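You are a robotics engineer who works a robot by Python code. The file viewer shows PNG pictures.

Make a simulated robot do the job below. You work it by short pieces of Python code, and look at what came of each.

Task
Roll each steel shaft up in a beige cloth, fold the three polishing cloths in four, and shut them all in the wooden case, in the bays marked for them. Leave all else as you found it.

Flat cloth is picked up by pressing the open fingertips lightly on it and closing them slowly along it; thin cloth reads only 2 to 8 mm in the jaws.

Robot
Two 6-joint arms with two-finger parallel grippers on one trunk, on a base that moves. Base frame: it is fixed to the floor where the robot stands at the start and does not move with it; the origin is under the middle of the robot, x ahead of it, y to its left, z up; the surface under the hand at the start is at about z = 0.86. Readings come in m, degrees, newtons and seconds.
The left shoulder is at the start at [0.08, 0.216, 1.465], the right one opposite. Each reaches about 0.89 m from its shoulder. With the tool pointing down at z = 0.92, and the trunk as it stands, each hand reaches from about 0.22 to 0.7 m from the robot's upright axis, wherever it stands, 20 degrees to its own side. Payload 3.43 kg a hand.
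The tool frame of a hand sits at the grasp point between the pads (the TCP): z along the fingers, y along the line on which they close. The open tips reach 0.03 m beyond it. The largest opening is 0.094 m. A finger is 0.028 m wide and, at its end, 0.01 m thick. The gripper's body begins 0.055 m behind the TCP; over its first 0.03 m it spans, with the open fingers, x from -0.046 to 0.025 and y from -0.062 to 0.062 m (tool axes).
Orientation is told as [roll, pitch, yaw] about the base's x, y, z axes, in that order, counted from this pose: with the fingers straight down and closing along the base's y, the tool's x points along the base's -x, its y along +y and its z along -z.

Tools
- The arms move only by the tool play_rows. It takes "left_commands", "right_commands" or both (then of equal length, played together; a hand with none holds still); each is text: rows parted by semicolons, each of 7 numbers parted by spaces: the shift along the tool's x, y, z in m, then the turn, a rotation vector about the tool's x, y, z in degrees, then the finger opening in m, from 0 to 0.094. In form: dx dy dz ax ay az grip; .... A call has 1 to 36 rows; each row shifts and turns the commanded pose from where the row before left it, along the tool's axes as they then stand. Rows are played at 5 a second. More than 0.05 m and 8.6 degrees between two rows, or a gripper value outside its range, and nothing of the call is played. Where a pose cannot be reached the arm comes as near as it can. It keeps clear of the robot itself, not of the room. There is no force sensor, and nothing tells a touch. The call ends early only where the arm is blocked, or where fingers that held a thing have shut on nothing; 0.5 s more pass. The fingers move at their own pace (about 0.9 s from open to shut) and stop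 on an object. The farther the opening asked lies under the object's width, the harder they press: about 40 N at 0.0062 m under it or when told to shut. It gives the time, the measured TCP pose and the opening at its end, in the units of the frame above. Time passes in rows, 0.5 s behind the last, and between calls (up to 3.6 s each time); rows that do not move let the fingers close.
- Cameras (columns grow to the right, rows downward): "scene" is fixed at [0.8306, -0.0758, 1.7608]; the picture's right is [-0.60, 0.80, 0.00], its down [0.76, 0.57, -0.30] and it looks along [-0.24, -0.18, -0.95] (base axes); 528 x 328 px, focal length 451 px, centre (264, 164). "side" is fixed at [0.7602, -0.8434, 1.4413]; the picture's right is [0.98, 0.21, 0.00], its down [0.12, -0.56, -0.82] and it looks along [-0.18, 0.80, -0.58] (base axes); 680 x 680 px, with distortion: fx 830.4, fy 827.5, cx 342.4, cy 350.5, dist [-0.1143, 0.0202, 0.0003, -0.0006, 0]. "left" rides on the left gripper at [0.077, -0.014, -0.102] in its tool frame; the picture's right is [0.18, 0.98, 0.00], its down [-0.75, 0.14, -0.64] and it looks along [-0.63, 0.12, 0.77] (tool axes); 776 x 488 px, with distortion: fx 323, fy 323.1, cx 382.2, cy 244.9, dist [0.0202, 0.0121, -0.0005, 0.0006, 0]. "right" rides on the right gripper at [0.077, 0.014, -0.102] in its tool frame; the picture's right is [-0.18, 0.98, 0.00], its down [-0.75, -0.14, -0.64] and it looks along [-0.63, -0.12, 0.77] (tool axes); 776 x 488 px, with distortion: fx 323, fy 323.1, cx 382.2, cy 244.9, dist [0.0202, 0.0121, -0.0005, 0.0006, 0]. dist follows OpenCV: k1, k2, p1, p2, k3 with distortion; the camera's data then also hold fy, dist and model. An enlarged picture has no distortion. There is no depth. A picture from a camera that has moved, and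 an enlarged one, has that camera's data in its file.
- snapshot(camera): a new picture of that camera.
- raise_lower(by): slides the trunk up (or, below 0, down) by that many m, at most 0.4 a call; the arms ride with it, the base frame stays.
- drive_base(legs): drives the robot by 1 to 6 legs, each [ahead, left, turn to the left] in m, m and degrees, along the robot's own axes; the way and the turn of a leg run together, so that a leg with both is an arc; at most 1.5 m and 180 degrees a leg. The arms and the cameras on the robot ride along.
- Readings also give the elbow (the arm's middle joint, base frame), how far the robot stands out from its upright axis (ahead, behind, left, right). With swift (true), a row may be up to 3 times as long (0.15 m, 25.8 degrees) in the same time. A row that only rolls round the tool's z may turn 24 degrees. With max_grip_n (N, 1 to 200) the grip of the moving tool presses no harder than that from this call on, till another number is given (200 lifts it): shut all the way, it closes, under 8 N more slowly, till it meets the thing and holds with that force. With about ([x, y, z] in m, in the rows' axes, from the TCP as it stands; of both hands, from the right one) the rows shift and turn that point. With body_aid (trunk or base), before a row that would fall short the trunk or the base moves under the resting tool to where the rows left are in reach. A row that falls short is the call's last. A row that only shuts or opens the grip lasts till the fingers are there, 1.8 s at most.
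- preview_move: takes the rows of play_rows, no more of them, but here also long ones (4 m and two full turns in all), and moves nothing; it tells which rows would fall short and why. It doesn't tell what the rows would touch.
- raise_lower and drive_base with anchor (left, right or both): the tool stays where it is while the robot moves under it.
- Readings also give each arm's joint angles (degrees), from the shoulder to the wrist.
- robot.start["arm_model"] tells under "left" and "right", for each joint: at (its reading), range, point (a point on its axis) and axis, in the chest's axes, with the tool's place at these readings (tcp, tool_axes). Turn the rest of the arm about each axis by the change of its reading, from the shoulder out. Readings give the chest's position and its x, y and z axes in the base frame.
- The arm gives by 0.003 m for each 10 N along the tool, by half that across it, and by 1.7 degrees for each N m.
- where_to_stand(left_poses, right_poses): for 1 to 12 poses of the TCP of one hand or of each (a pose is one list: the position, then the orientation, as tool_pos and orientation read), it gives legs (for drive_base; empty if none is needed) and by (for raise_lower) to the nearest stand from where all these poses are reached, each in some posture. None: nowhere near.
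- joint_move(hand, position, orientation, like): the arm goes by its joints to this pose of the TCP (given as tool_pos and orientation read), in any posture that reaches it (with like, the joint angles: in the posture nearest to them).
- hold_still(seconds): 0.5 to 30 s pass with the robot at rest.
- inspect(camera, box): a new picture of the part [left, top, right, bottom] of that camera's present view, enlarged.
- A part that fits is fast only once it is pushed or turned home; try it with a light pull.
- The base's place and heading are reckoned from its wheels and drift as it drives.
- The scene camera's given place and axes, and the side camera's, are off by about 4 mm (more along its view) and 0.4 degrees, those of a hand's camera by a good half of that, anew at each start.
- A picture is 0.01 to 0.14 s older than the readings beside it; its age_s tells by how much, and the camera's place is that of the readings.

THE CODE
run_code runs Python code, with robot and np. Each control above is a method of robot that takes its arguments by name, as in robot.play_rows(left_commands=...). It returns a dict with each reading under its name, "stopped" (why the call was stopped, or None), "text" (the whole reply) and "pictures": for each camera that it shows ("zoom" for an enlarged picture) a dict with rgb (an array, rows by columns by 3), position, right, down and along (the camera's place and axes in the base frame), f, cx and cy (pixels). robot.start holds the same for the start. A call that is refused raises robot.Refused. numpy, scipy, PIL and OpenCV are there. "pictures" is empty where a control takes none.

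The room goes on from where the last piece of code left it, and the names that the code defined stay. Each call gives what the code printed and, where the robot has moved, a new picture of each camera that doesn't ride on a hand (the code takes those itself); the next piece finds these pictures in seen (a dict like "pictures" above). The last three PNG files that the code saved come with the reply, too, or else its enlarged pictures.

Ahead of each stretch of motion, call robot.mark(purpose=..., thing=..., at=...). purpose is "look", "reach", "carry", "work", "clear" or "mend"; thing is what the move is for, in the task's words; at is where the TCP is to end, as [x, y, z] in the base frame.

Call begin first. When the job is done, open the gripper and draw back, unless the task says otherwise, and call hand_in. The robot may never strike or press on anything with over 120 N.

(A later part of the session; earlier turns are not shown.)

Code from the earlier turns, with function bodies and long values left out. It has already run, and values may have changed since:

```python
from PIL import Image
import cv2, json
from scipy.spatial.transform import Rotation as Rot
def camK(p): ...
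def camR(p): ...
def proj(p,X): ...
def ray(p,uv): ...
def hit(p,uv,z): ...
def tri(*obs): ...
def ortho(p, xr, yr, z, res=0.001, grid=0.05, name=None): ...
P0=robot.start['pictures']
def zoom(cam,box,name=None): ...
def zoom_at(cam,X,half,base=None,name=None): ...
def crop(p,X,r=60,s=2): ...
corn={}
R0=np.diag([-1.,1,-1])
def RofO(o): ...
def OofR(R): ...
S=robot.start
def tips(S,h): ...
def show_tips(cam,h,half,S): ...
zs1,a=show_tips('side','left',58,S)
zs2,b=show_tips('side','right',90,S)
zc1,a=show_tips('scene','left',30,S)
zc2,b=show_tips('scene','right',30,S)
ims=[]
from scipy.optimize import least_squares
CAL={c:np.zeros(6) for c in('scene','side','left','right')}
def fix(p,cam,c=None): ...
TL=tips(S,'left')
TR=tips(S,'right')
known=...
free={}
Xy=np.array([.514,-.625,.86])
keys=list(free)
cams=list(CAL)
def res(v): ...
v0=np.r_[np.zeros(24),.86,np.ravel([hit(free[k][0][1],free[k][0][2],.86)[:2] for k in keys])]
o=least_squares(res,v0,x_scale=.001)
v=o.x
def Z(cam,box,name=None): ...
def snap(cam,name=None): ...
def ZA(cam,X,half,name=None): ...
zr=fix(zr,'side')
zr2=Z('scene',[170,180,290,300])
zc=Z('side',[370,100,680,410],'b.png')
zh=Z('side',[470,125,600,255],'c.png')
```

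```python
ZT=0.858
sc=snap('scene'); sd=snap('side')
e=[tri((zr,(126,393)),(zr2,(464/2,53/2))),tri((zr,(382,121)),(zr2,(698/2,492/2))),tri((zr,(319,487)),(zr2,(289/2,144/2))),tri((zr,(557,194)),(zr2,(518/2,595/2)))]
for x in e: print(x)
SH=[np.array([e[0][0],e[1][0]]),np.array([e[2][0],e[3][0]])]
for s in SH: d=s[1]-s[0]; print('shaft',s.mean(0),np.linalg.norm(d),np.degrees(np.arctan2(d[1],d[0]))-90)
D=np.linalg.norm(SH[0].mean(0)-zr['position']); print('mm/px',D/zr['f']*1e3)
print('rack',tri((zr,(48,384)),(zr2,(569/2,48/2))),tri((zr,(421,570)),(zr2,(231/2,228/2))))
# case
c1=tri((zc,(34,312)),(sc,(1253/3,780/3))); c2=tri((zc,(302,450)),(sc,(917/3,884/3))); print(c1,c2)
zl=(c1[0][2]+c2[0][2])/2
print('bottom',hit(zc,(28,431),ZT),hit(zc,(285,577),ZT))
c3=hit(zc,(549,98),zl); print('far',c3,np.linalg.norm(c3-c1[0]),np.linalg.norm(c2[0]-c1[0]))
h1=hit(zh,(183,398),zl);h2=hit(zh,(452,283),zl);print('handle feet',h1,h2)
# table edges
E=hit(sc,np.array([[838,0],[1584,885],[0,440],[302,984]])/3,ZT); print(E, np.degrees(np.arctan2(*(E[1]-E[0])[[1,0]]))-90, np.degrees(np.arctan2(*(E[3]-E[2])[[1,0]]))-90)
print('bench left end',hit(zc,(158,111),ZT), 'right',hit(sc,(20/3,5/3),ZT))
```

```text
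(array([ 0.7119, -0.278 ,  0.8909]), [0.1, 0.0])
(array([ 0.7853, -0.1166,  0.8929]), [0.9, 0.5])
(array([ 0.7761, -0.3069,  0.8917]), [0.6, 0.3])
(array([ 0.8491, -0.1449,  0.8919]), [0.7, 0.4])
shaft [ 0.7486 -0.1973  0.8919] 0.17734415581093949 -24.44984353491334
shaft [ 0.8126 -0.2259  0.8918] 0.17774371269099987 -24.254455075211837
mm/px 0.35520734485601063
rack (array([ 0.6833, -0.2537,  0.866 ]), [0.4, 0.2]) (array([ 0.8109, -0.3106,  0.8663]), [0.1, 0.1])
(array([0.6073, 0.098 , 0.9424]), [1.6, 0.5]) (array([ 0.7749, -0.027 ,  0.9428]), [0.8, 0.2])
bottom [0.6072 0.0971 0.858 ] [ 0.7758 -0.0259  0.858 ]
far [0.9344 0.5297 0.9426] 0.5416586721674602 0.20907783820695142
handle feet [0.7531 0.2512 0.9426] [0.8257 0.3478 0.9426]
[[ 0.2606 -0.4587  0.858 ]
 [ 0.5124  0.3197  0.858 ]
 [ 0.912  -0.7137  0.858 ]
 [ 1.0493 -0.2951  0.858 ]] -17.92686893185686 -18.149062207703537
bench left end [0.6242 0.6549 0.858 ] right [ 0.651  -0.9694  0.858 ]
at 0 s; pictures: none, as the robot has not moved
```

```python
AM=robot.start['arm_model']
def rodr(a,t):
    K=np.array([[0,-a[2],a[1]],[a[2],0,-a[0]],[-a[1],a[0],0]]); return np.eye(3)+np.sin(t)*K+(1-np.cos(t))*K@K
JI=[0,1,3,4,5,6]
MD={h:dict(at=np.array(m['at']),rng=np.array(m['range']),pt=np.array(m['point']),ax=np.array([np.array(a)/max(np.linalg.norm(a),1e-9) for a in m['axis']]),tcp=np.array(m['tcp']),R=np.array(m['tool_axes']).T) for h,m in AM.items()}
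def fk(h,q):
    m=MD[h]; R=np.eye(3); t=np.zeros(3); A=[];Pn=[]
    for j in JI:
        a=R@m['ax'][j]; p=R@m['pt'][j]+t; A.append(a);Pn.append(p)
        Q=rodr(a,np.radians(q[j]-m['at'][j])); R=Q@R; t=Q@(t-p)+p
    return R@m['tcp']+t,R@m['R'],np.array(A),np.array(Pn)
def ik(h,p,R,q0=None,it=60):
    m=MD[h]; q=np.array(m['at'] if q0 is None else q0,float)
    for _ in range(it):
        x,Q,A,Pn=fk(h,q); e=np.r_[p-x,0.3*Rot.from_matrix(R@Q.T).as_rotvec()]
        if np.linalg.norm(e)<2e-4: break
        J=np.r_[np.cross(A,x-Pn).T,0.3*A.T]
        dq=np.degrees(J.T@np.linalg.solve(J@J.T+1e-4*np.eye(6),e)); dq*=min(1,20/np.abs(dq).max())
        q[JI]+=dq; q=np.clip(q,m['rng'][:,0],m['rng'][:,1])
    return q,np.linalg.norm(e)
TH=np.radians(-18.0)
RT=Rot.from_euler('z',TH).as_matrix()
def W(u,v,z=None):
    return RT@np.array([u,v,ZT if z is None else z])
def T(p): return np.asarray(p)@RT
for zc_ in(1.465,1.40,1.33,1.27):
  for zz in(0.888,0.96,1.05,1.15):
    ok=[]; q=None
    for r in np.arange(0.1,0.8,0.01):
        q,e=ik('left',np.array([.08+r,.216,zz-zc_]),R0,q)
        if e<1e-3: ok.append(r)
    print(zc_,zz,(round(min(ok),2),round(max(ok),2),len(ok)) if ok else None)
print(np.array([T(np.r_[v[25+2*j:27+2*j],0])[:2] for j in range(len(keys))]))
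print([T(s.mean(0)) for s in SH])
```

```text
1.465 0.888 (np.float64(0.1), np.float64(0.57), 48)
1.465 0.96 (np.float64(0.1), np.float64(0.61), 52)
1.465 1.05 (np.float64(0.5), np.float64(0.65), 16)
1.465 1.15 (np.float64(0.6), np.float64(0.67), 8)
1.4 0.888 (np.float64(0.1), np.float64(0.61), 52)
1.4 0.96 (np.float64(0.13), np.float64(0.64), 24)
1.4 1.05 (np.float64(0.58), np.float64(0.66), 9)
1.4 1.15 (np.float64(0.64), np.float64(0.68), 5)
1.33 0.888 (np.float64(0.13), np.float64(0.64), 25)
1.33 0.96 (np.float64(0.56), np.float64(0.66), 11)
1.33 1.05 (np.float64(0.63), np.float64(0.68), 6)
1.33 1.15 (np.float64(0.66), np.float64(0.68), 3)
1.27 0.888 (np.float64(0.54), np.float64(0.66), 13)
1.27 0.96 (np.float64(0.61), np.float64(0.67), 7)
1.27 1.05 (np.float64(0.65), np.float64(0.68), 4)
1.27 1.15 (np.float64(0.67), np.float64(0.67), 1)
[[ 0.7103  0.1961]
 [ 0.7057 -0.0649]
 [ 0.4234 -0.0564]
 [ 0.4279  0.2047]
 [ 0.709  -0.114 ]
 [ 0.7046 -0.3748]
 [ 0.4272 -0.1052]
 [ 0.6855 -0.4238]]
[array([0.7729, 0.0437, 0.8919]), array([0.8426, 0.0363, 0.8918])]
at 0 s; pictures: none, as the robot has not moved
```

```python
a=Z('scene',[330,0,528,220]); Image.fromarray(a['rgb']).resize((1056,656),Image.BICUBIC).save('a.png')
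b=Z('left',[430,60,776,330],'b.png')
def orthoT(p,ur,vr,z=None,res=0.001,grid=0.05,name=None):
    q=dict(p); q['position']=T(p['position'])
    for k in('right','down','along'): q[k]=T(p[k])
    return ortho(q,ur,vr,ZT+.002 if z is None else z,res,grid,name)
A=orthoT(sc,(0.3,1.15),(-0.85,0.45)); B=orthoT(snap('right'),(0.3,1.15),(-0.85,0.45),name='c.png')
```

```text
at 0 s; pictures: a.png, b.png, c.png
```

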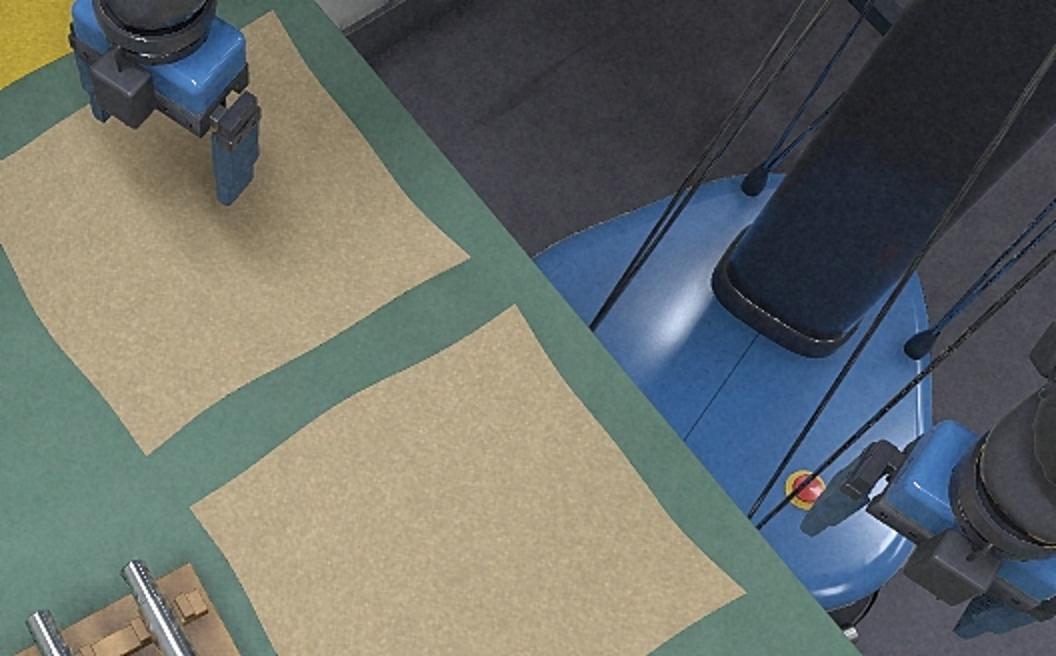

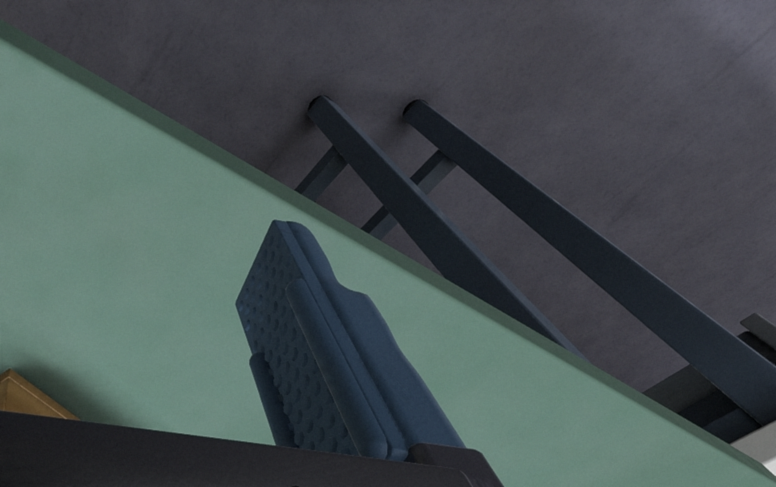

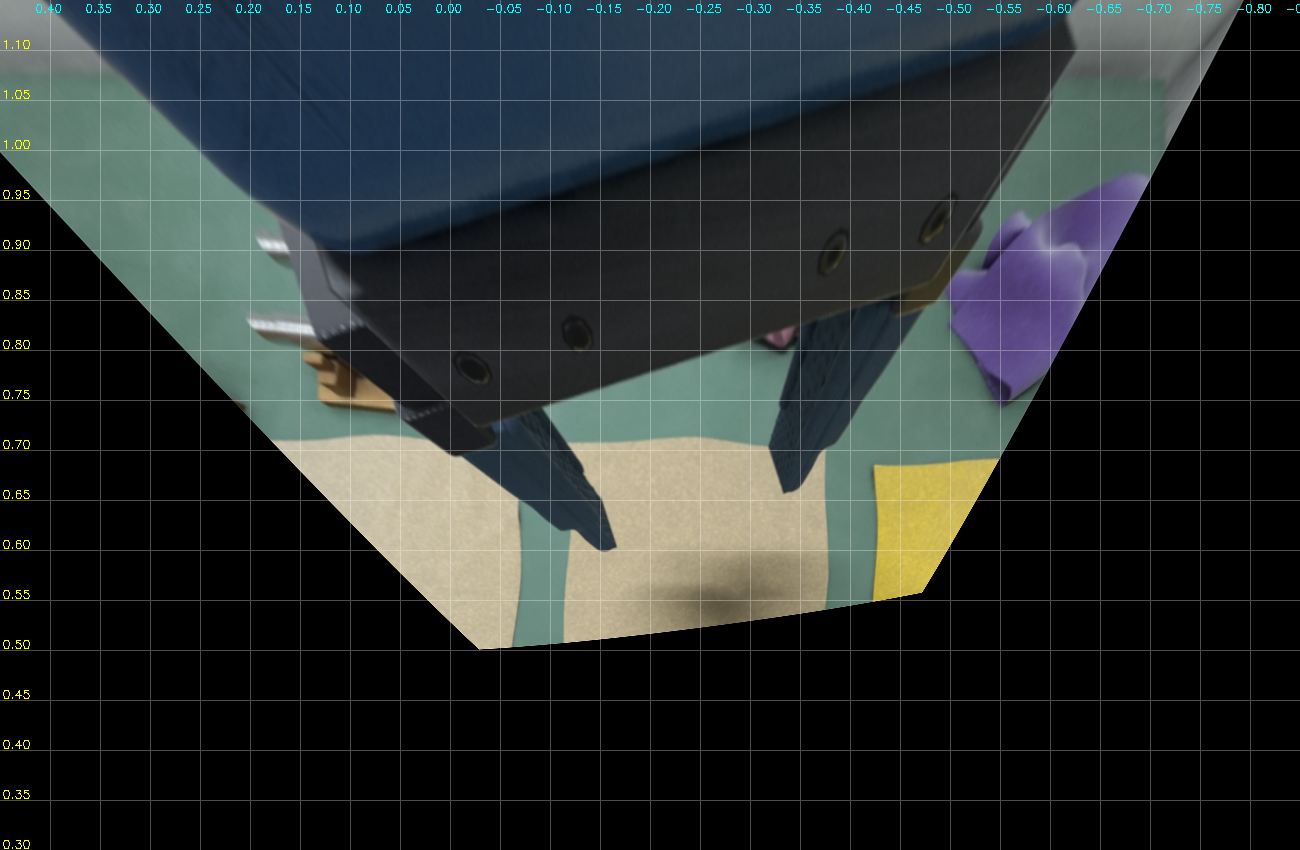

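```python
from scipy.spatial.transform import Slerp
def Rz(d): return Rot.from_euler('z',d,degrees=True).as_matrix()
def Rt(yaw=0,a=0,b=0):
    "bench frame: yaw, then fingers lean toward +u by a and toward +v by b"
    return Rot.from_euler('x',b,degrees=True).as_matrix()@Rot.from_euler('y',-a,degrees=True).as_matrix()@Rz(yaw)@R0
def ikT(h,tip,R,stand,q0=None):
    "stand=(u,v,heading in bench frame,chest z)"
    Q=Rz(stand[2]); p=np.asarray(tip)-R[:,2]*.03
    return ik(h,Q.T@(p-np.array([stand[0],stand[1],stand[3]])),Q.T@R,q0)
st=(0.11,-0.08,0,1.465)
for h,tip,R in[('left',(.773,.044,.885),Rt(-96,15)),('left',(.843,.036,.885),Rt(-96,25)),('left',(.843,.036,.93),Rt(-96,25)),('right',(.843,.036,.885),Rt(84,35)),('left',(.5,.07,.863),Rt(-90)),('left',(.5,-.24,.863),Rt(-90)),
   ('left',(.44,.145,.858),Rt(-90)),('right',(.44,0,.858),Rt(90)),('left',(.53,.145,.88),Rt(-90,-20)),('right',(.53,0,.88),Rt(90,-20)),('left',(.53,.145,.88),Rt(-90,-35)),('right',(.53,0,.88),Rt(90,-35)),('left',(.75,.07,.885),Rt(0))]:
    q,e=ikT(h,tip,R,st); print(h,tip,q.round(),round(e,4))
zz=Z('scene',[85,85,143,121]); Image.fromarray(zz['rgb']).resize((1056,656),Image.BICUBIC).save('a.png')
z2=Z('right',[0,230,190,380],'b.png')
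```

```text
left (0.773, 0.044, 0.885) [-10.  31.   0.  55.  -3. -71. -86.] 0.0
left (0.843, 0.036, 0.885) [-10.  41.   0.  34.  -6. -51. -83.] 0.0001
left (0.843, 0.036, 0.93) [-10.  37.   0.  50.  -5. -62. -84.] 0.0
right (0.843, 0.036, 0.885) [-33.  57.   0.   2. -28. -31. -33.] 0.0495
left (0.5, 0.07, 0.863) [-12.  -6.   0. 102.   0. -96. -78.] 0.0
left (0.5, -0.24, 0.863) [-50.  22.   0.  66.   0. -88. -40.] 0.0
left (0.44, 0.145, 0.858) [  2. -17.   0. 111.  -0. -94. -92.] 0.0
right (0.44, 0, 0.858) [-50.   5.   0.  89.   0. -94. -40.] 0.0
left (0.53, 0.145, 0.88) [   1.   10.    0.   84.   -0. -114.  -91.] 0.0
right (0.53, 0, 0.88) [ -35.   27.    0.   58.   12. -102.  -54.] 0.0
left (0.53, 0.145, 0.88) [   1.   21.    0.   64.   -1. -115.  -91.] 0.0298
right (0.53, 0, 0.88) [-32.  47.   0.  17.  18. -95. -62.] 0.0001
left (0.75, 0.07, 0.885) [ -7.  39.   0.  42.  -0. -81.   7.] 0.0
at 0 s; pictures: a.png, b.png
```

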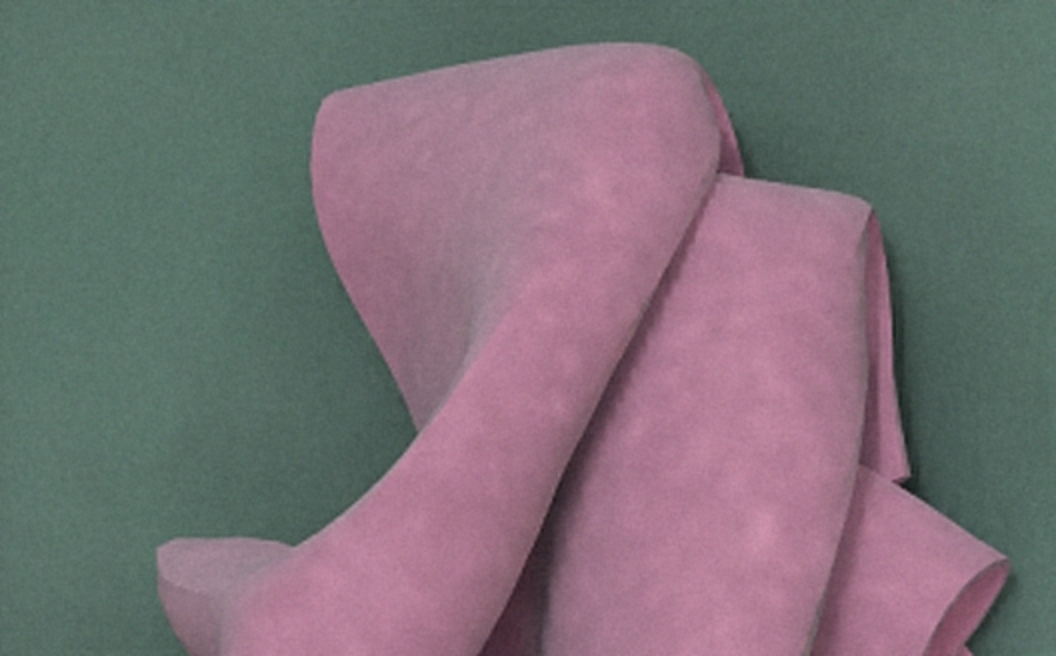

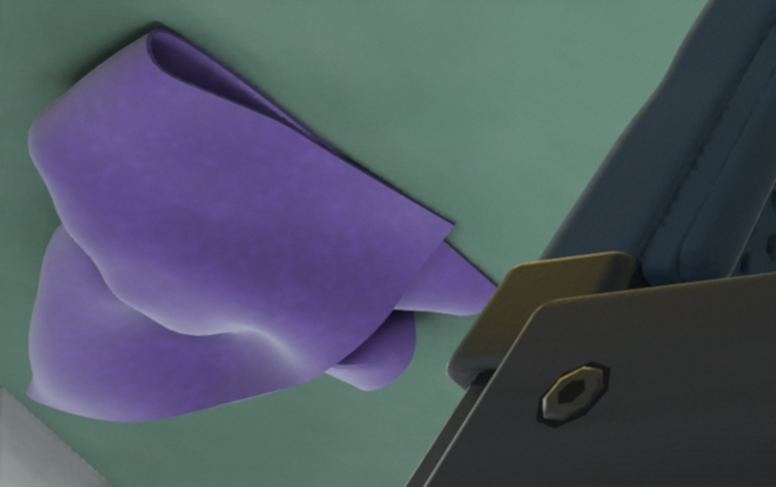

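```python
OD={'R':RT.copy(),'t':np.zeros(3)}   # bench -> told
def toB(q):
    q=dict(q); fixed=q['cam'] in('scene','side')
    R_,t_=(RT,np.zeros(3)) if fixed else (OD['R'],OD['t'])
    q['position']=(q['position']-t_)@R_
    for k in('right','down','along'): q[k]=q[k]@R_
    return q
def save(im,name,s=1):
    im=im['rgb'] if isinstance(im,dict) else im
    if s!=1: im=cv2.resize(im,None,fx=s,fy=s,interpolation=cv2.INTER_CUBIC)
    Image.fromarray(im).save(name)
def snap(cam,name=None):
    p=toB(fix(robot.snapshot(camera=cam)['pictures'][cam],cam))
    if name: save(p,name)
    return p
def Z(cam,box,name=None): return toB(fix(zoom(cam,box,name),cam))
def ZA(cam,X,half,name=None):
    "half = half height in metres at X"
    p=snap(cam); X=np.array(X,float); d=(X-p['position'])@p['along']; H,Wd=p['rgb'].shape[:2]
    return toB(fix(zoom_at(cam,X,min(half*p['f']/d,H/2-1),p,name),cam))
LAST={'r':robot.start}; CMD={}
def meas(h,r=None):
    r=r or LAST['r']; R=OD['R'].T@RofO(r[h+'_orientation']); p=(np.array(r[h+'_tool_pos'])-OD['t'])@OD['R']
    return p+R[:,2]*.03,R,r[h+'_opening']
def sync(hs=('left','right')):
    for h in hs:
        t,R,g=meas(h); CMD[h]=[t,R,CMD[h][2] if h in CMD else .094]
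def stand():
    r=LAST['r']; c=(np.array(r['chest position'])-OD['t'])@OD['R']; x=np.array(r['chest axes'][0])@OD['R']
    return (c[0],c[1],np.degrees(np.arctan2(x[1],x[0])),c[2])
def report(hs=('left','right')):
    r=LAST['r']
    if r['stopped']: print('STOPPED',r['stopped'])
    for h in hs:
        t,R,g=meas(h); print(h,'tip',t,'err mm',((t-CMD[h][0])*1e3).round(1),'deg',np.degrees(Rot.from_matrix(R@CMD[h][1].T).magnitude()).round(1),'open',g,'q',np.round(r[h+'_joint angles']).astype(int))
def wp(p=None,R=None,g=None,s=.045,n=None,via=None): return dict(p=p,R=R,g=g,s=s,n=n,via=via)
def _seg(c,w):
    p0,Ra,g0=c; p1=p0 if w['p'] is None else np.array(w['p'],float); Rb=Ra if w['R'] is None else w['R']; g1=g0 if w['g'] is None else w['g']
    ctl=np.array([p0]+([] if w['via'] is None else [np.array(x,float) for x in w['via']])+[p1])
    from scipy.special import comb
    t=np.linspace(0,1,200); k=len(ctl)-1
    C=sum(comb(k,i)*(t**i*(1-t)**(k-i))[:,None]*ctl[i] for i in range(k+1))
    Ls=np.r_[0,np.cumsum(np.linalg.norm(np.diff(C,axis=0),axis=1))]
    rv=Rot.from_matrix(Ra.T@Rb).as_rotvec(); ang=np.degrees(np.linalg.norm(rv))
    n=max(1,int(np.ceil(Ls[-1]/w['s']-1e-6)),int(np.ceil(ang/8.3)),w['n'] or 0)
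    def at(f):
        p=np.array([np.interp(f*Ls[-1],Ls,C[:,i]) for i in range(3)]) if Ls[-1]>1e-9 else p1.copy()
        return [p,Ra@Rot.from_rotvec(rv*f).as_matrix(),g0+(g1-g0)*f if w['n'] or g1>0 else g1]
    return n,at
def plan(left=None,right=None):
    P={h:w for h,w in(('left',left),('right',right)) if w}
    out={h:[] for h in P}; cur={h:CMD[h] for h in P}
    for i in range(max(len(w) for w in P.values())):
        sg={h:_seg(cur[h],P[h][i] if i<len(P[h]) else wp()) for h in P}; n=max(s[0] for s in sg.values())
        for h in P:
            out[h]+=[sg[h][1]((j+1)/n) for j in range(n)]; cur[h]=out[h][-1]
    return out
def rows(c,poses):
    o=[]
    for t,R,g in poses:
        d=c[1].T@((t-R[:,2]*.03)-(c[0]-c[1][:,2]*.03)); a=np.degrees(Rot.from_matrix(c[1].T@R).as_rotvec())
        o.append(' '.join([f'{x:.5f}' for x in d]+[f'{x:.3f}' for x in a]+[f'{min(max(g,0),.094):.4f}'])); c=[t,R,g]
    return ';'.join(o)
def check(out,st=None,verbose=True,q0=None):
    ok=True
    for h,ps in out.items():
        q=np.array(LAST['r'][h+'_joint angles'] if q0 is None else q0[h],float); bad=[]; mx=0; qs=[]
        for i,(t,R,g) in enumerate(ps):
            q2,e=ikT(h,t,R,st or stand(),q); mx=max(mx,np.abs(q2-q).max()); q=q2; qs.append(q)
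            if e>1e-3: bad.append((i,round(float(e),3)))
        qs=np.array(qs)
        if verbose or bad: print(h,len(ps),'rows; short:',bad,'max joint step',round(mx),'elbow min',qs[:,3].min().round(),'wrist',qs[:,5].min().round(),qs[:,5].max().round())
        ok&=not bad
    return ok
def play(out,**kw):
    n=len(next(iter(out.values()))); k=int(np.ceil(n/36)); m=int(np.ceil(n/k))
    for i in range(0,n,m):
        r=robot.play_rows(**{h+'_commands':rows(CMD[h],ps[i:i+m]) for h,ps in out.items()},**kw); LAST['r']=r
        for h,ps in out.items(): CMD[h]=ps[i:i+m][-1]
        if r['stopped']:
            report(list(out)); print(r['text'][:600]); sync(list(out)); raise RuntimeError('stopped')
    report(list(out)); return r
def go(left=None,right=None,**kw):
    out=plan(left,right)
    if not check(out,verbose=False): raise RuntimeError('out of reach')
    return play(out,**kw)
def mark(purpose,thing,tip,R=None):
    p=np.array(tip,float)-(R[:,2] if R is not None else np.array([0,0,-1.]))*.03
    robot.mark(purpose=purpose,thing=thing,at=[round(float(x),3) for x in OD['R']@p+OD['t']])
def drive(u,v,hd=0,**kw):
    s=stand(); D=Rz(-s[2])[:2,:2]@np.array([u-s[0],v-s[1]]); th=hd-s[2]; t=np.radians(th)
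    w=Rz(-th/2)[:2,:2]@D*(1 if abs(t)<1e-4 else (t/2)/np.sin(t/2))
    r=robot.drive_base(legs=[[float(w[0]),float(w[1]),float(th)]],**kw); LAST['r']=r; sync()
    print('stand',np.round(stand(),4),r['stopped'],r['stands out']); return r
sync()
mark('reach','steel shaft',(.558,.027,.973))
r=drive(.11,-.08,0); report(); print(r['text'])
```

```text
stand [ 0.107  -0.0773  0.3677  1.4649] None [0.53, 0.39, 0.38, 0.48]
left tip [0.555  0.0313 0.9733] err mm [0. 0. 0.] deg 0.0 open 0.0939 q [ -16    7    0  108    0 -115   16]
right tip [ 0.5924 -0.4929  0.9743] err mm [0. 0. 0.] deg 0.0 open 0.0939 q [  27   17    0   94    0 -111  -27]
time: 1.7
left_tool_pos: [0.5375, -0.1417, 1.0033]
left_orientation: [-0.1, -0.1, -17.7]
left_opening: 0.0939
left_joint angles: [-16.5, 6.8, 0.0, 107.8, 0.0, -114.6, 16.4]
left_elbow: [0.286, 0.026, 1.11]
right_tool_pos: [0.411, -0.6518, 1.0043]
right_orientation: [-0.1, -0.1, -17.7]
right_opening: 0.0939
right_joint angles: [26.7, 16.8, 0.0, 94.2, 0.0, -111.0, -26.6]
right_elbow: [0.19, -0.438, 1.129]
trunk travel left (down, up): [-0.796, 0.044]
robot x, y, heading: [0.0803, -0.1099, -17.2]
stands out: [0.53, 0.39, 0.38, 0.48]
chest position: [0.0779, -0.1066, 1.4649]
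chest axes: [[0.953, -0.3029, 0.0012], [0.3029, 0.953, -0.0026], [-0.0004, 0.0028, 1.0]]
at 2 s; pictures: scene, side
```

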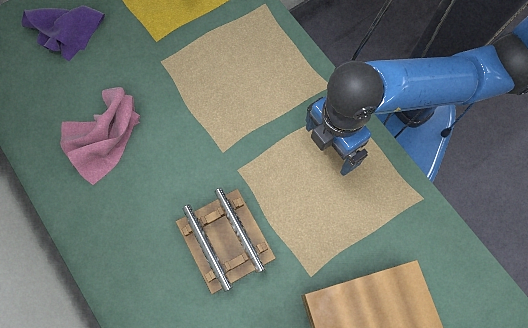

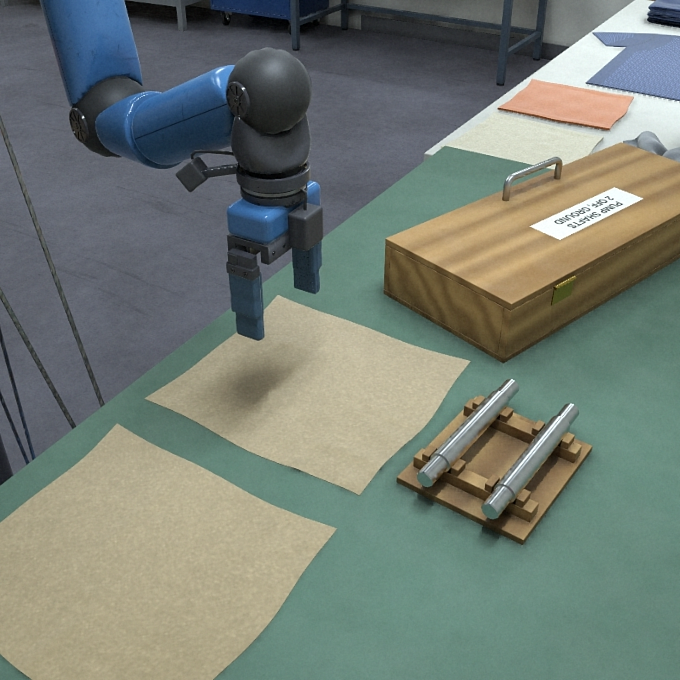

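```python
def tipsB(h):
    t,R,g=meas(h); w=g/2
    return np.array([t+R@np.array([sx*.014,sy*w,0]) for sy in(-1,1) for sx in(-1,1)])
def show_tips(h,cams=('side','scene'),name='t.png',half=.07):
    ims=[];zs=[]
    for cam in cams:
        z=ZA(cam,tipsB(h).mean(0),half); s=680/z['rgb'].shape[0]
        im=cv2.resize(z['rgb'],None,fx=s,fy=s,interpolation=cv2.INTER_CUBIC); uv=proj(z,tipsB(h))*s
        for q in uv: cv2.circle(im,tuple(int(round(x)) for x in q),2,(255,0,0),-1)
        print(cam,'scale',round(s,3),'offset',sum(i.shape[1] for i in ims),uv.round().tolist()); ims.append(im); zs.append((z,s))
    save(np.hstack(ims),name); return zs
zs=show_tips('left')
A=ortho(snap('scene'),(.38,1.1),(-.8,.3),ZT+.002); 
B=ortho(snap('right'),(.38,1.1),(-.8,.3),ZT+.002,name='b.png'); C=ortho(snap('left'),(.38,1.1),(-.8,.3),ZT+.002)
save(np.vstack([A,C[200:]]),'c.png')
```

```text
side scale 1.0 offset 0 [[272.0, 474.0], [156.0, 435.0], [521.0, 261.0], [411.0, 227.0]]
scene scale 2.073 offset 680 [[363.0, 208.0], [469.0, 136.0], [642.0, 561.0], [750.0, 485.0]]
at 2 s; pictures: t.png, b.png, c.png
```

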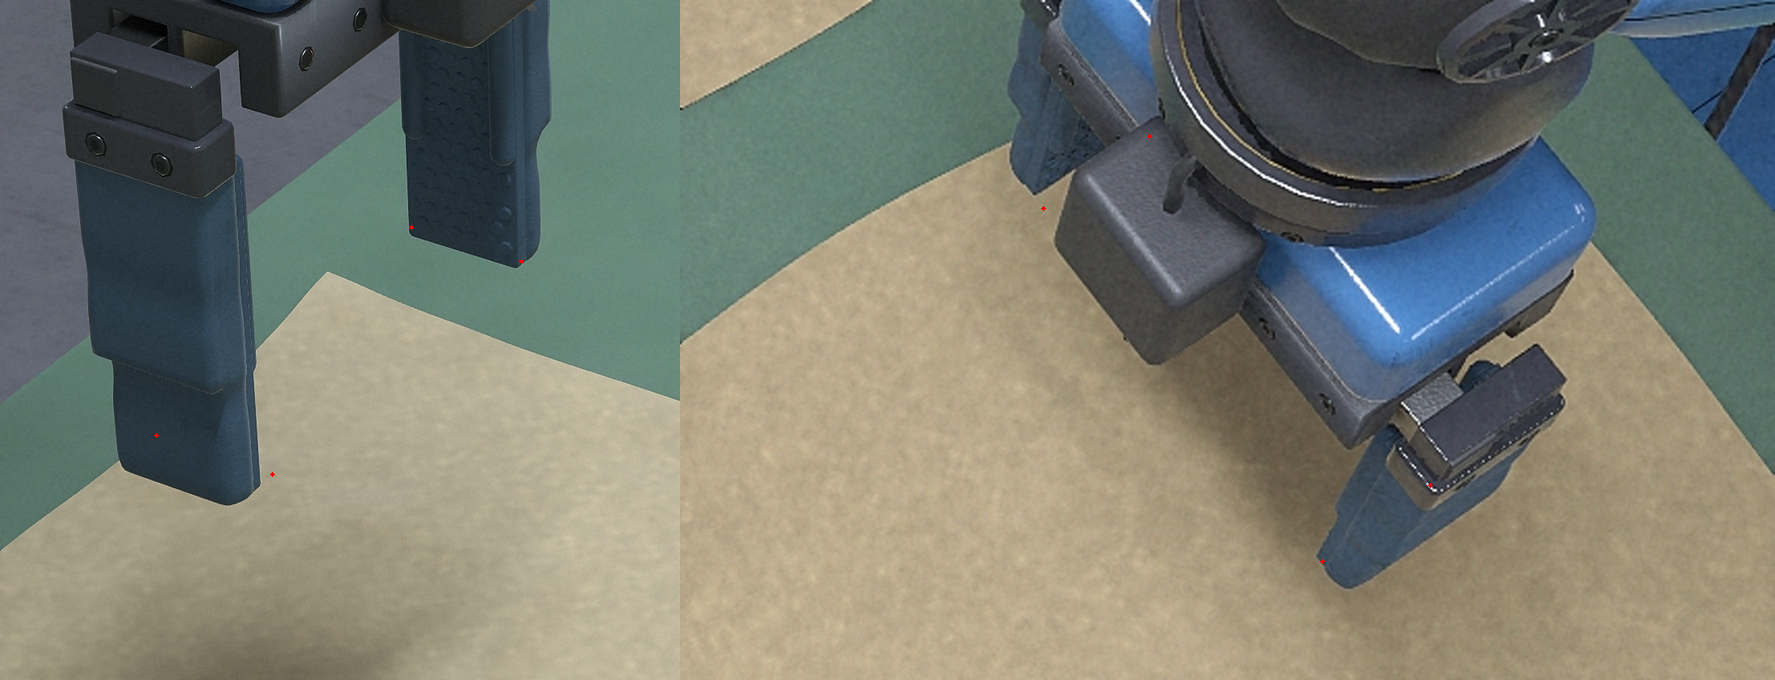

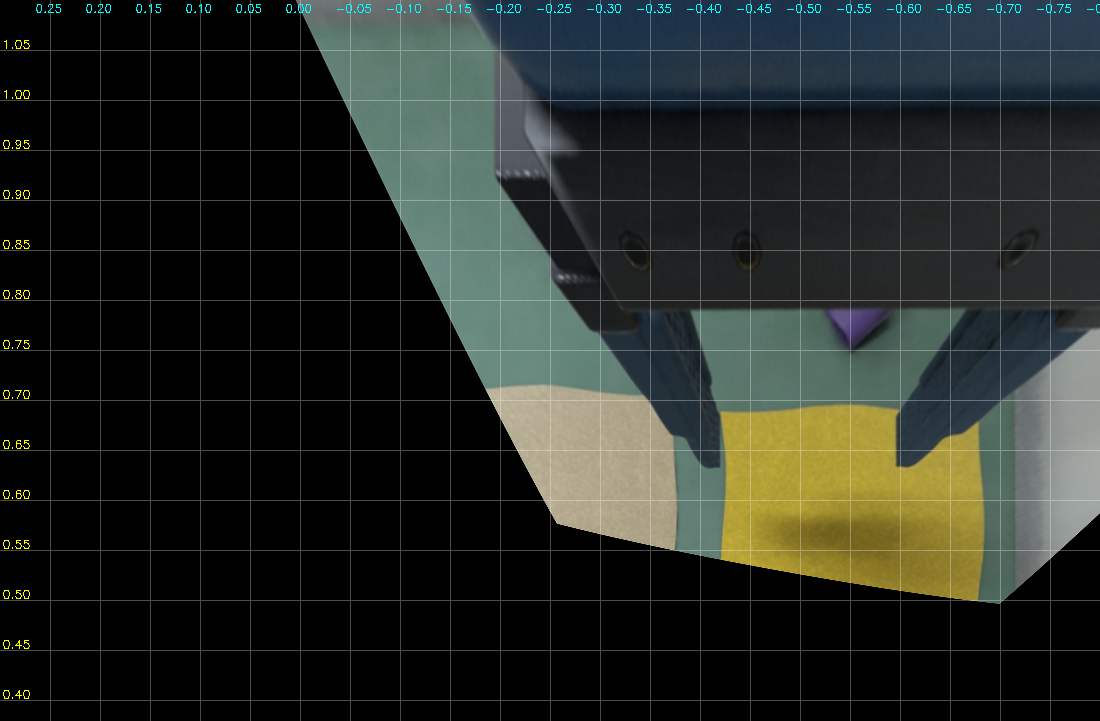

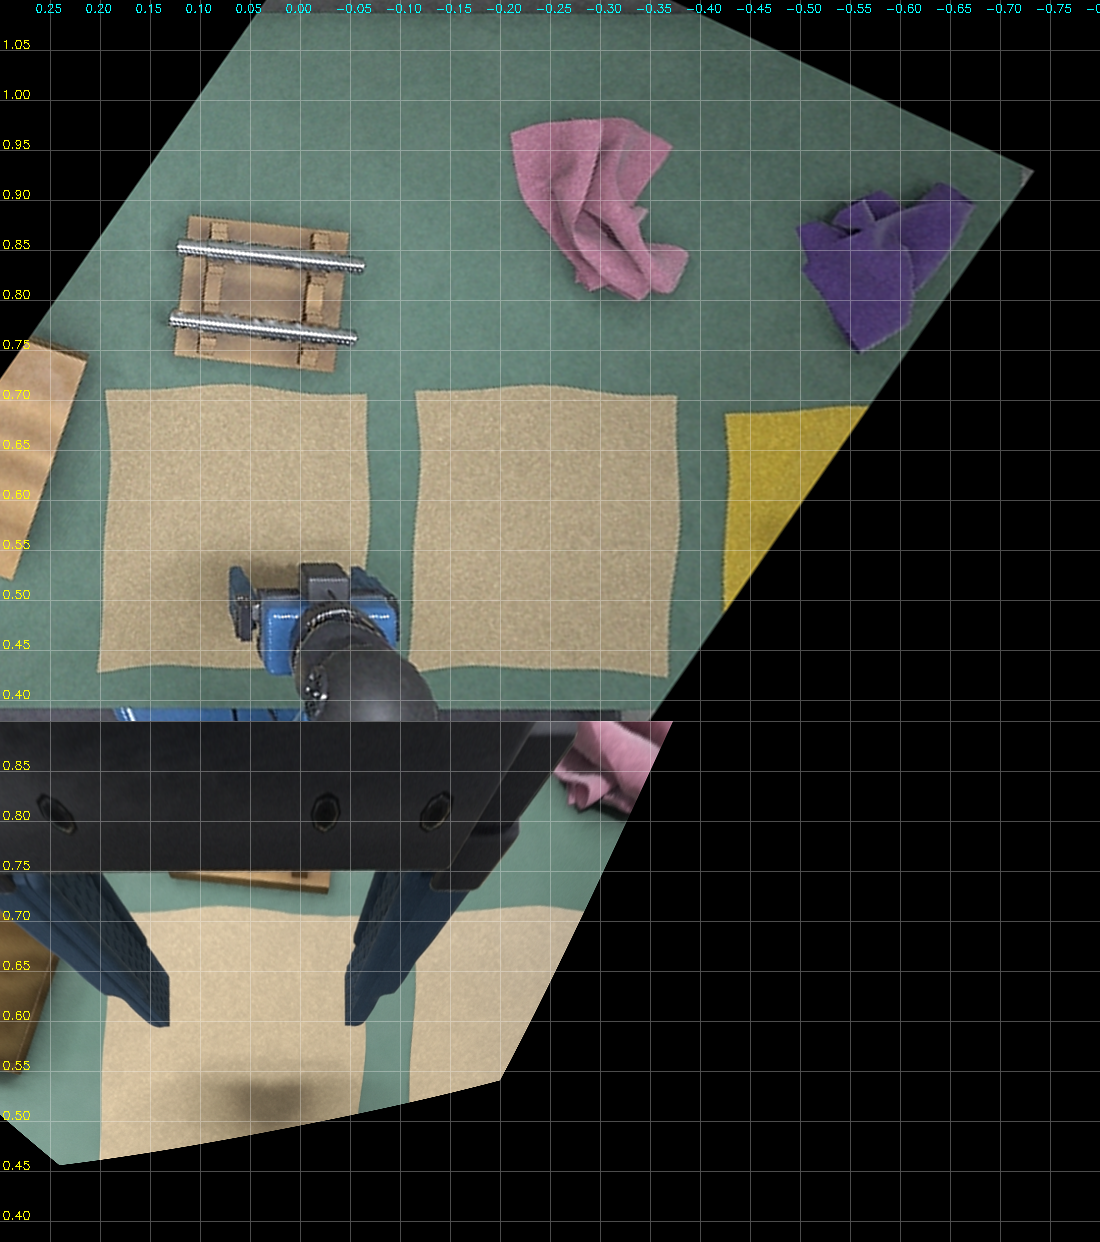

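```python
OD['t']=OD['t']+RT@np.array([.001,.003,0]); sync()
C1=T(SH[0].mean(0)); C2=T(SH[1].mean(0))
Rg=Rz(-6.4)@Rt(-90,15)
g1=C1+Rg[:,2]*.007
mark('reach','steel shaft',g1,Rg)
go(left=[wp(g1-Rg[:,2]*.035,Rg,.05,via=[g1-Rg[:,2]*.11])])
p=snap('left'); im=p['rgb'].copy()
for q in proj(p,np.array([T(SH[0][0]),C1,T(SH[0][1])])): cv2.circle(im,tuple(map(int,q)),3,(255,0,0),-1)
save(im,'a.png'); z=ZA('side',C1+[0,0,.03],.09,'b.png')
```

```text
left tip [0.7667 0.0418 0.9185] err mm [ 1.  -2.7 -0.5] deg 0.5 open 0.05 q [-10  29   0  64  -1 -78 -87]
at 5 s; pictures: scene, side, a.png, b.png
```

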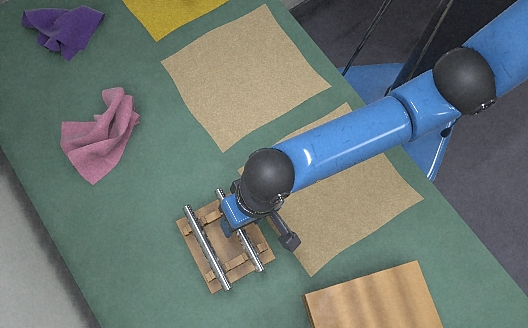

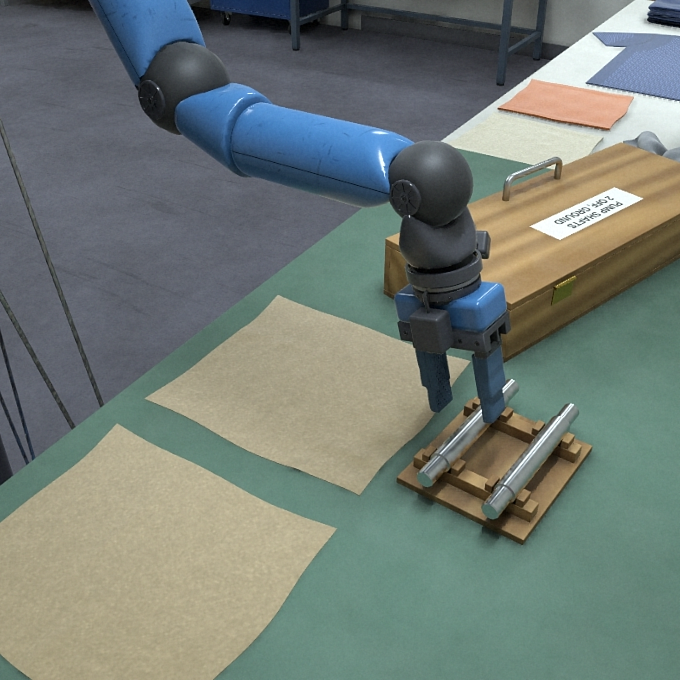

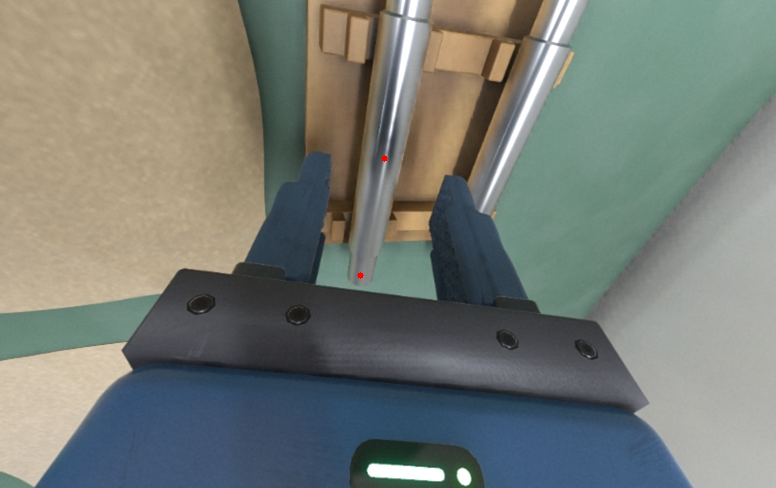

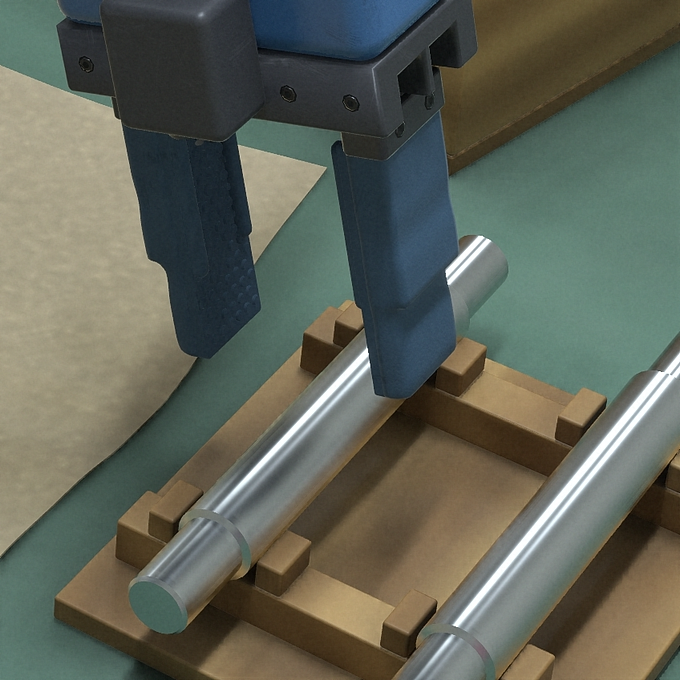

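```python
sync()
go(left=[wp(g1,s=.02),wp(g=0.0)],max_grip_n=30)
o=LAST['r']['left_opening']
assert .015<o<.026
Rv=Rt(-90); tA=np.array([.500,.068,.8640])
mark('carry','steel shaft',tA)
go(left=[wp(g1+[-.004,0,.035],s=.02),wp(tA+[0,0,.015],Rv,via=[[.72,.05,.95],[.5,.068,.94]],s=.04),wp(tA,s=.006)])
z=ZA('side',tA+[0,0,.01],.07,'b.png'); snap('left','a.png');
```

```text
left tip [0.7744 0.0436 0.8851] err mm [-0.3  0.1 -0. ] deg 0.4 open 0.0218 q [ -9  31   0  54  -1 -70 -87]
left tip [0.5004 0.0678 0.8642] err mm [ 0.4 -0.2  0.2] deg 0.5 open 0.0218 q [-12  -6   0 102   0 -96 -78]
at 10 s; pictures: scene, side, b.png, a.png
```

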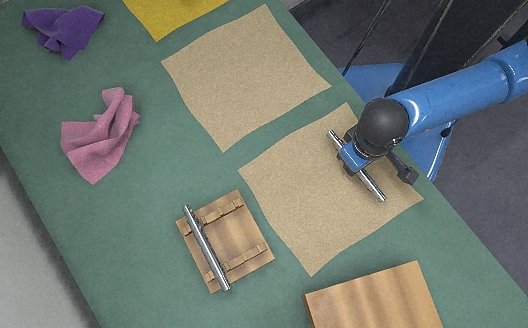

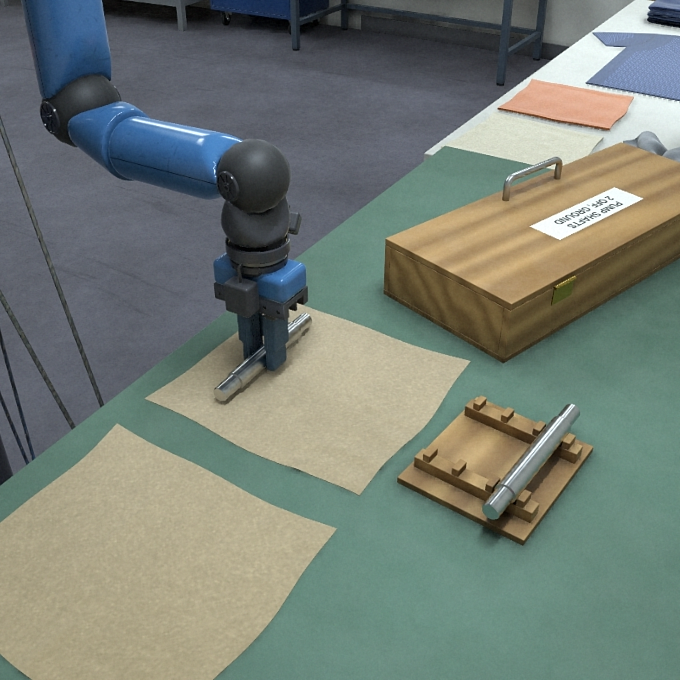

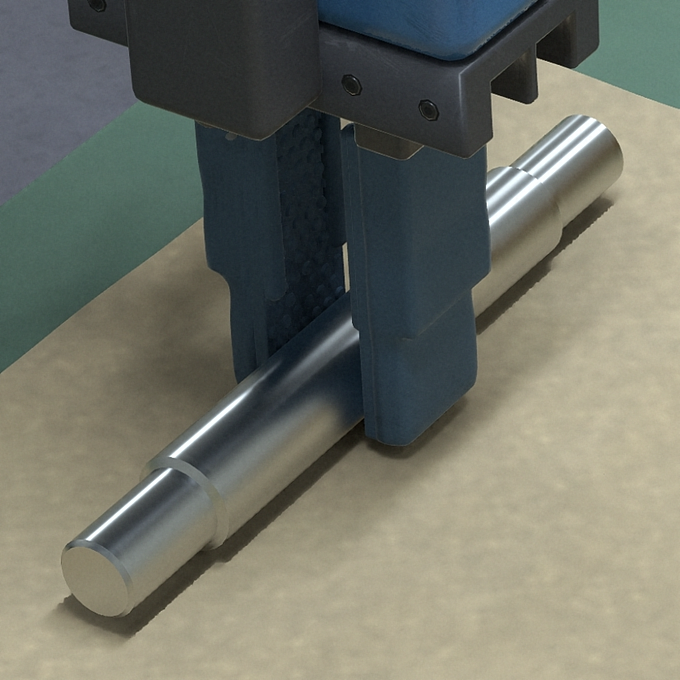

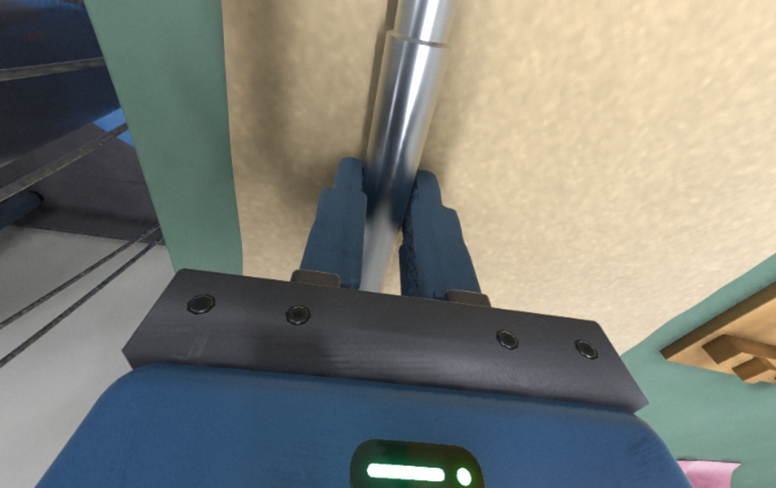

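```python
go(left=[wp(tA+[0,0,-.002])])
mark('clear','steel shaft',tA+[0,0,.035])
go(left=[wp(g=.034,n=2),wp(tA+[0,0,.035],s=.02)])
z=ZA('side',tA+[0,0,.01],.09,'b.png'); p=snap('left')
ortho(p,(.38,.62),(-.1,.25),ZT+.0015,.0004,.02,name='a.png');
ortho(ZA('scene',tA,.17),(.38,.62),(-.1,.25),ZT+.0015,.0004,.02,name='c.png');
```

```text
left tip [0.5005 0.0673 0.8634] err mm [ 0.5 -0.7  1.4] deg 0.4 open 0.0218 q [-12  -6   0 102   0 -96 -78]
left tip [0.4999 0.0671 0.8987] err mm [-0.1 -0.9 -0.3] deg 0.7 open 0.0337 q [ -12   -6    0  108    0 -103  -78]
at 12 s; pictures: scene, side, b.png, a.png, c.png
```

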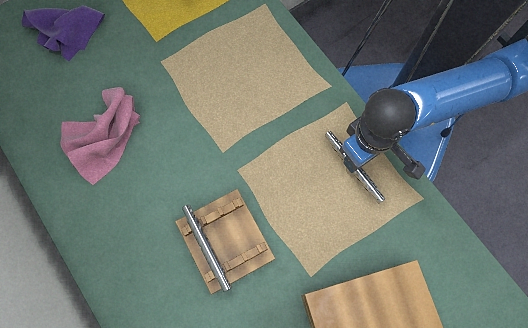

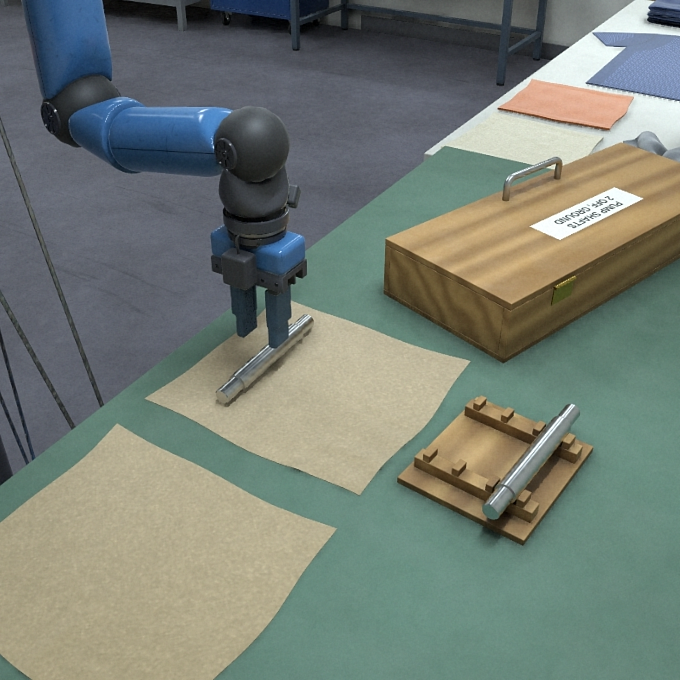

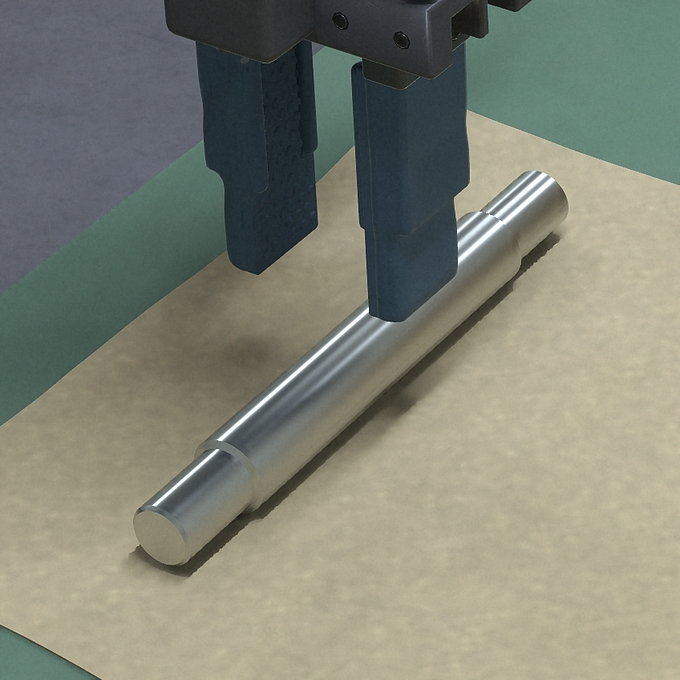

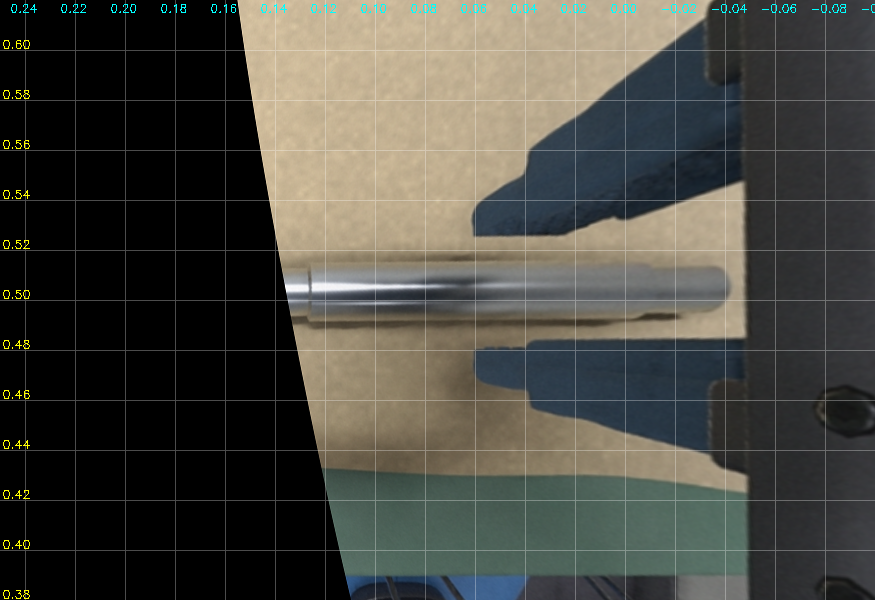

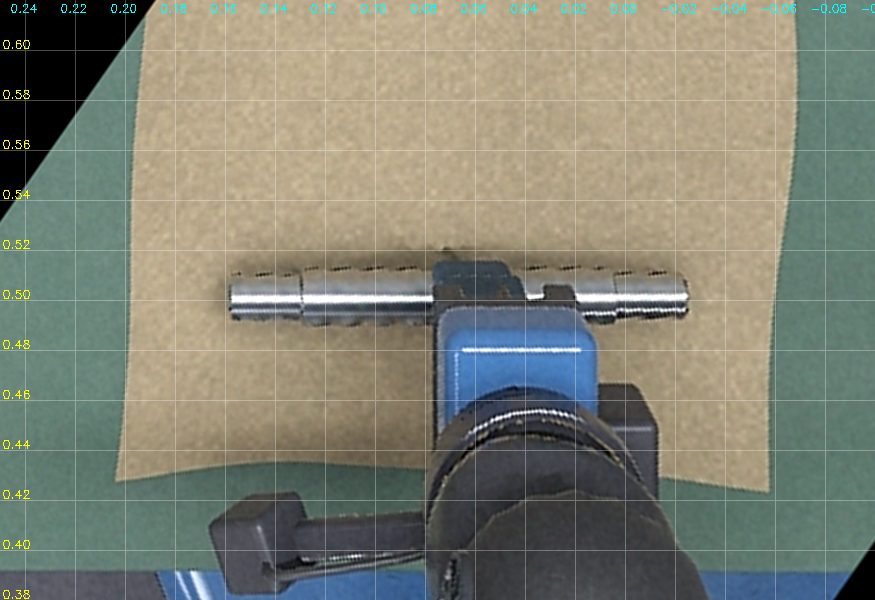

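```python
sync()
RL=Rt(-90); RR=Rt(90)
pl=np.array([.434+.018,.148,.8578]); pr=np.array([.429+.018,-.012,.8578])
mark('reach','beige cloth',pl)
go(left=[wp(pl+[0,0,.012],RL,.026,via=[pl+[0,0,.05]]),wp(pl,s=.005)],
   right=[wp(pr+[0,0,.012],RR,.026,via=[[.5,-.2,.95],pr+[0,0,.07]]),wp(pr,s=.005)],max_grip_n=40)
save(np.hstack([snap('left')['rgb'],snap('right')['rgb']]),'a.png')
```

```text
left tip [0.4524 0.1479 0.8613] err mm [ 0.4 -0.1  3.5] deg 0.6 open 0.0251 q [  3 -14   0 109   0 -95 -94]
right tip [ 0.4469 -0.0116  0.8609] err mm [-0.1  0.4  3.1] deg 0.4 open 0.0263 q [-48   5   0  90   0 -94 -42]
at 16 s; pictures: scene, side, a.png
```

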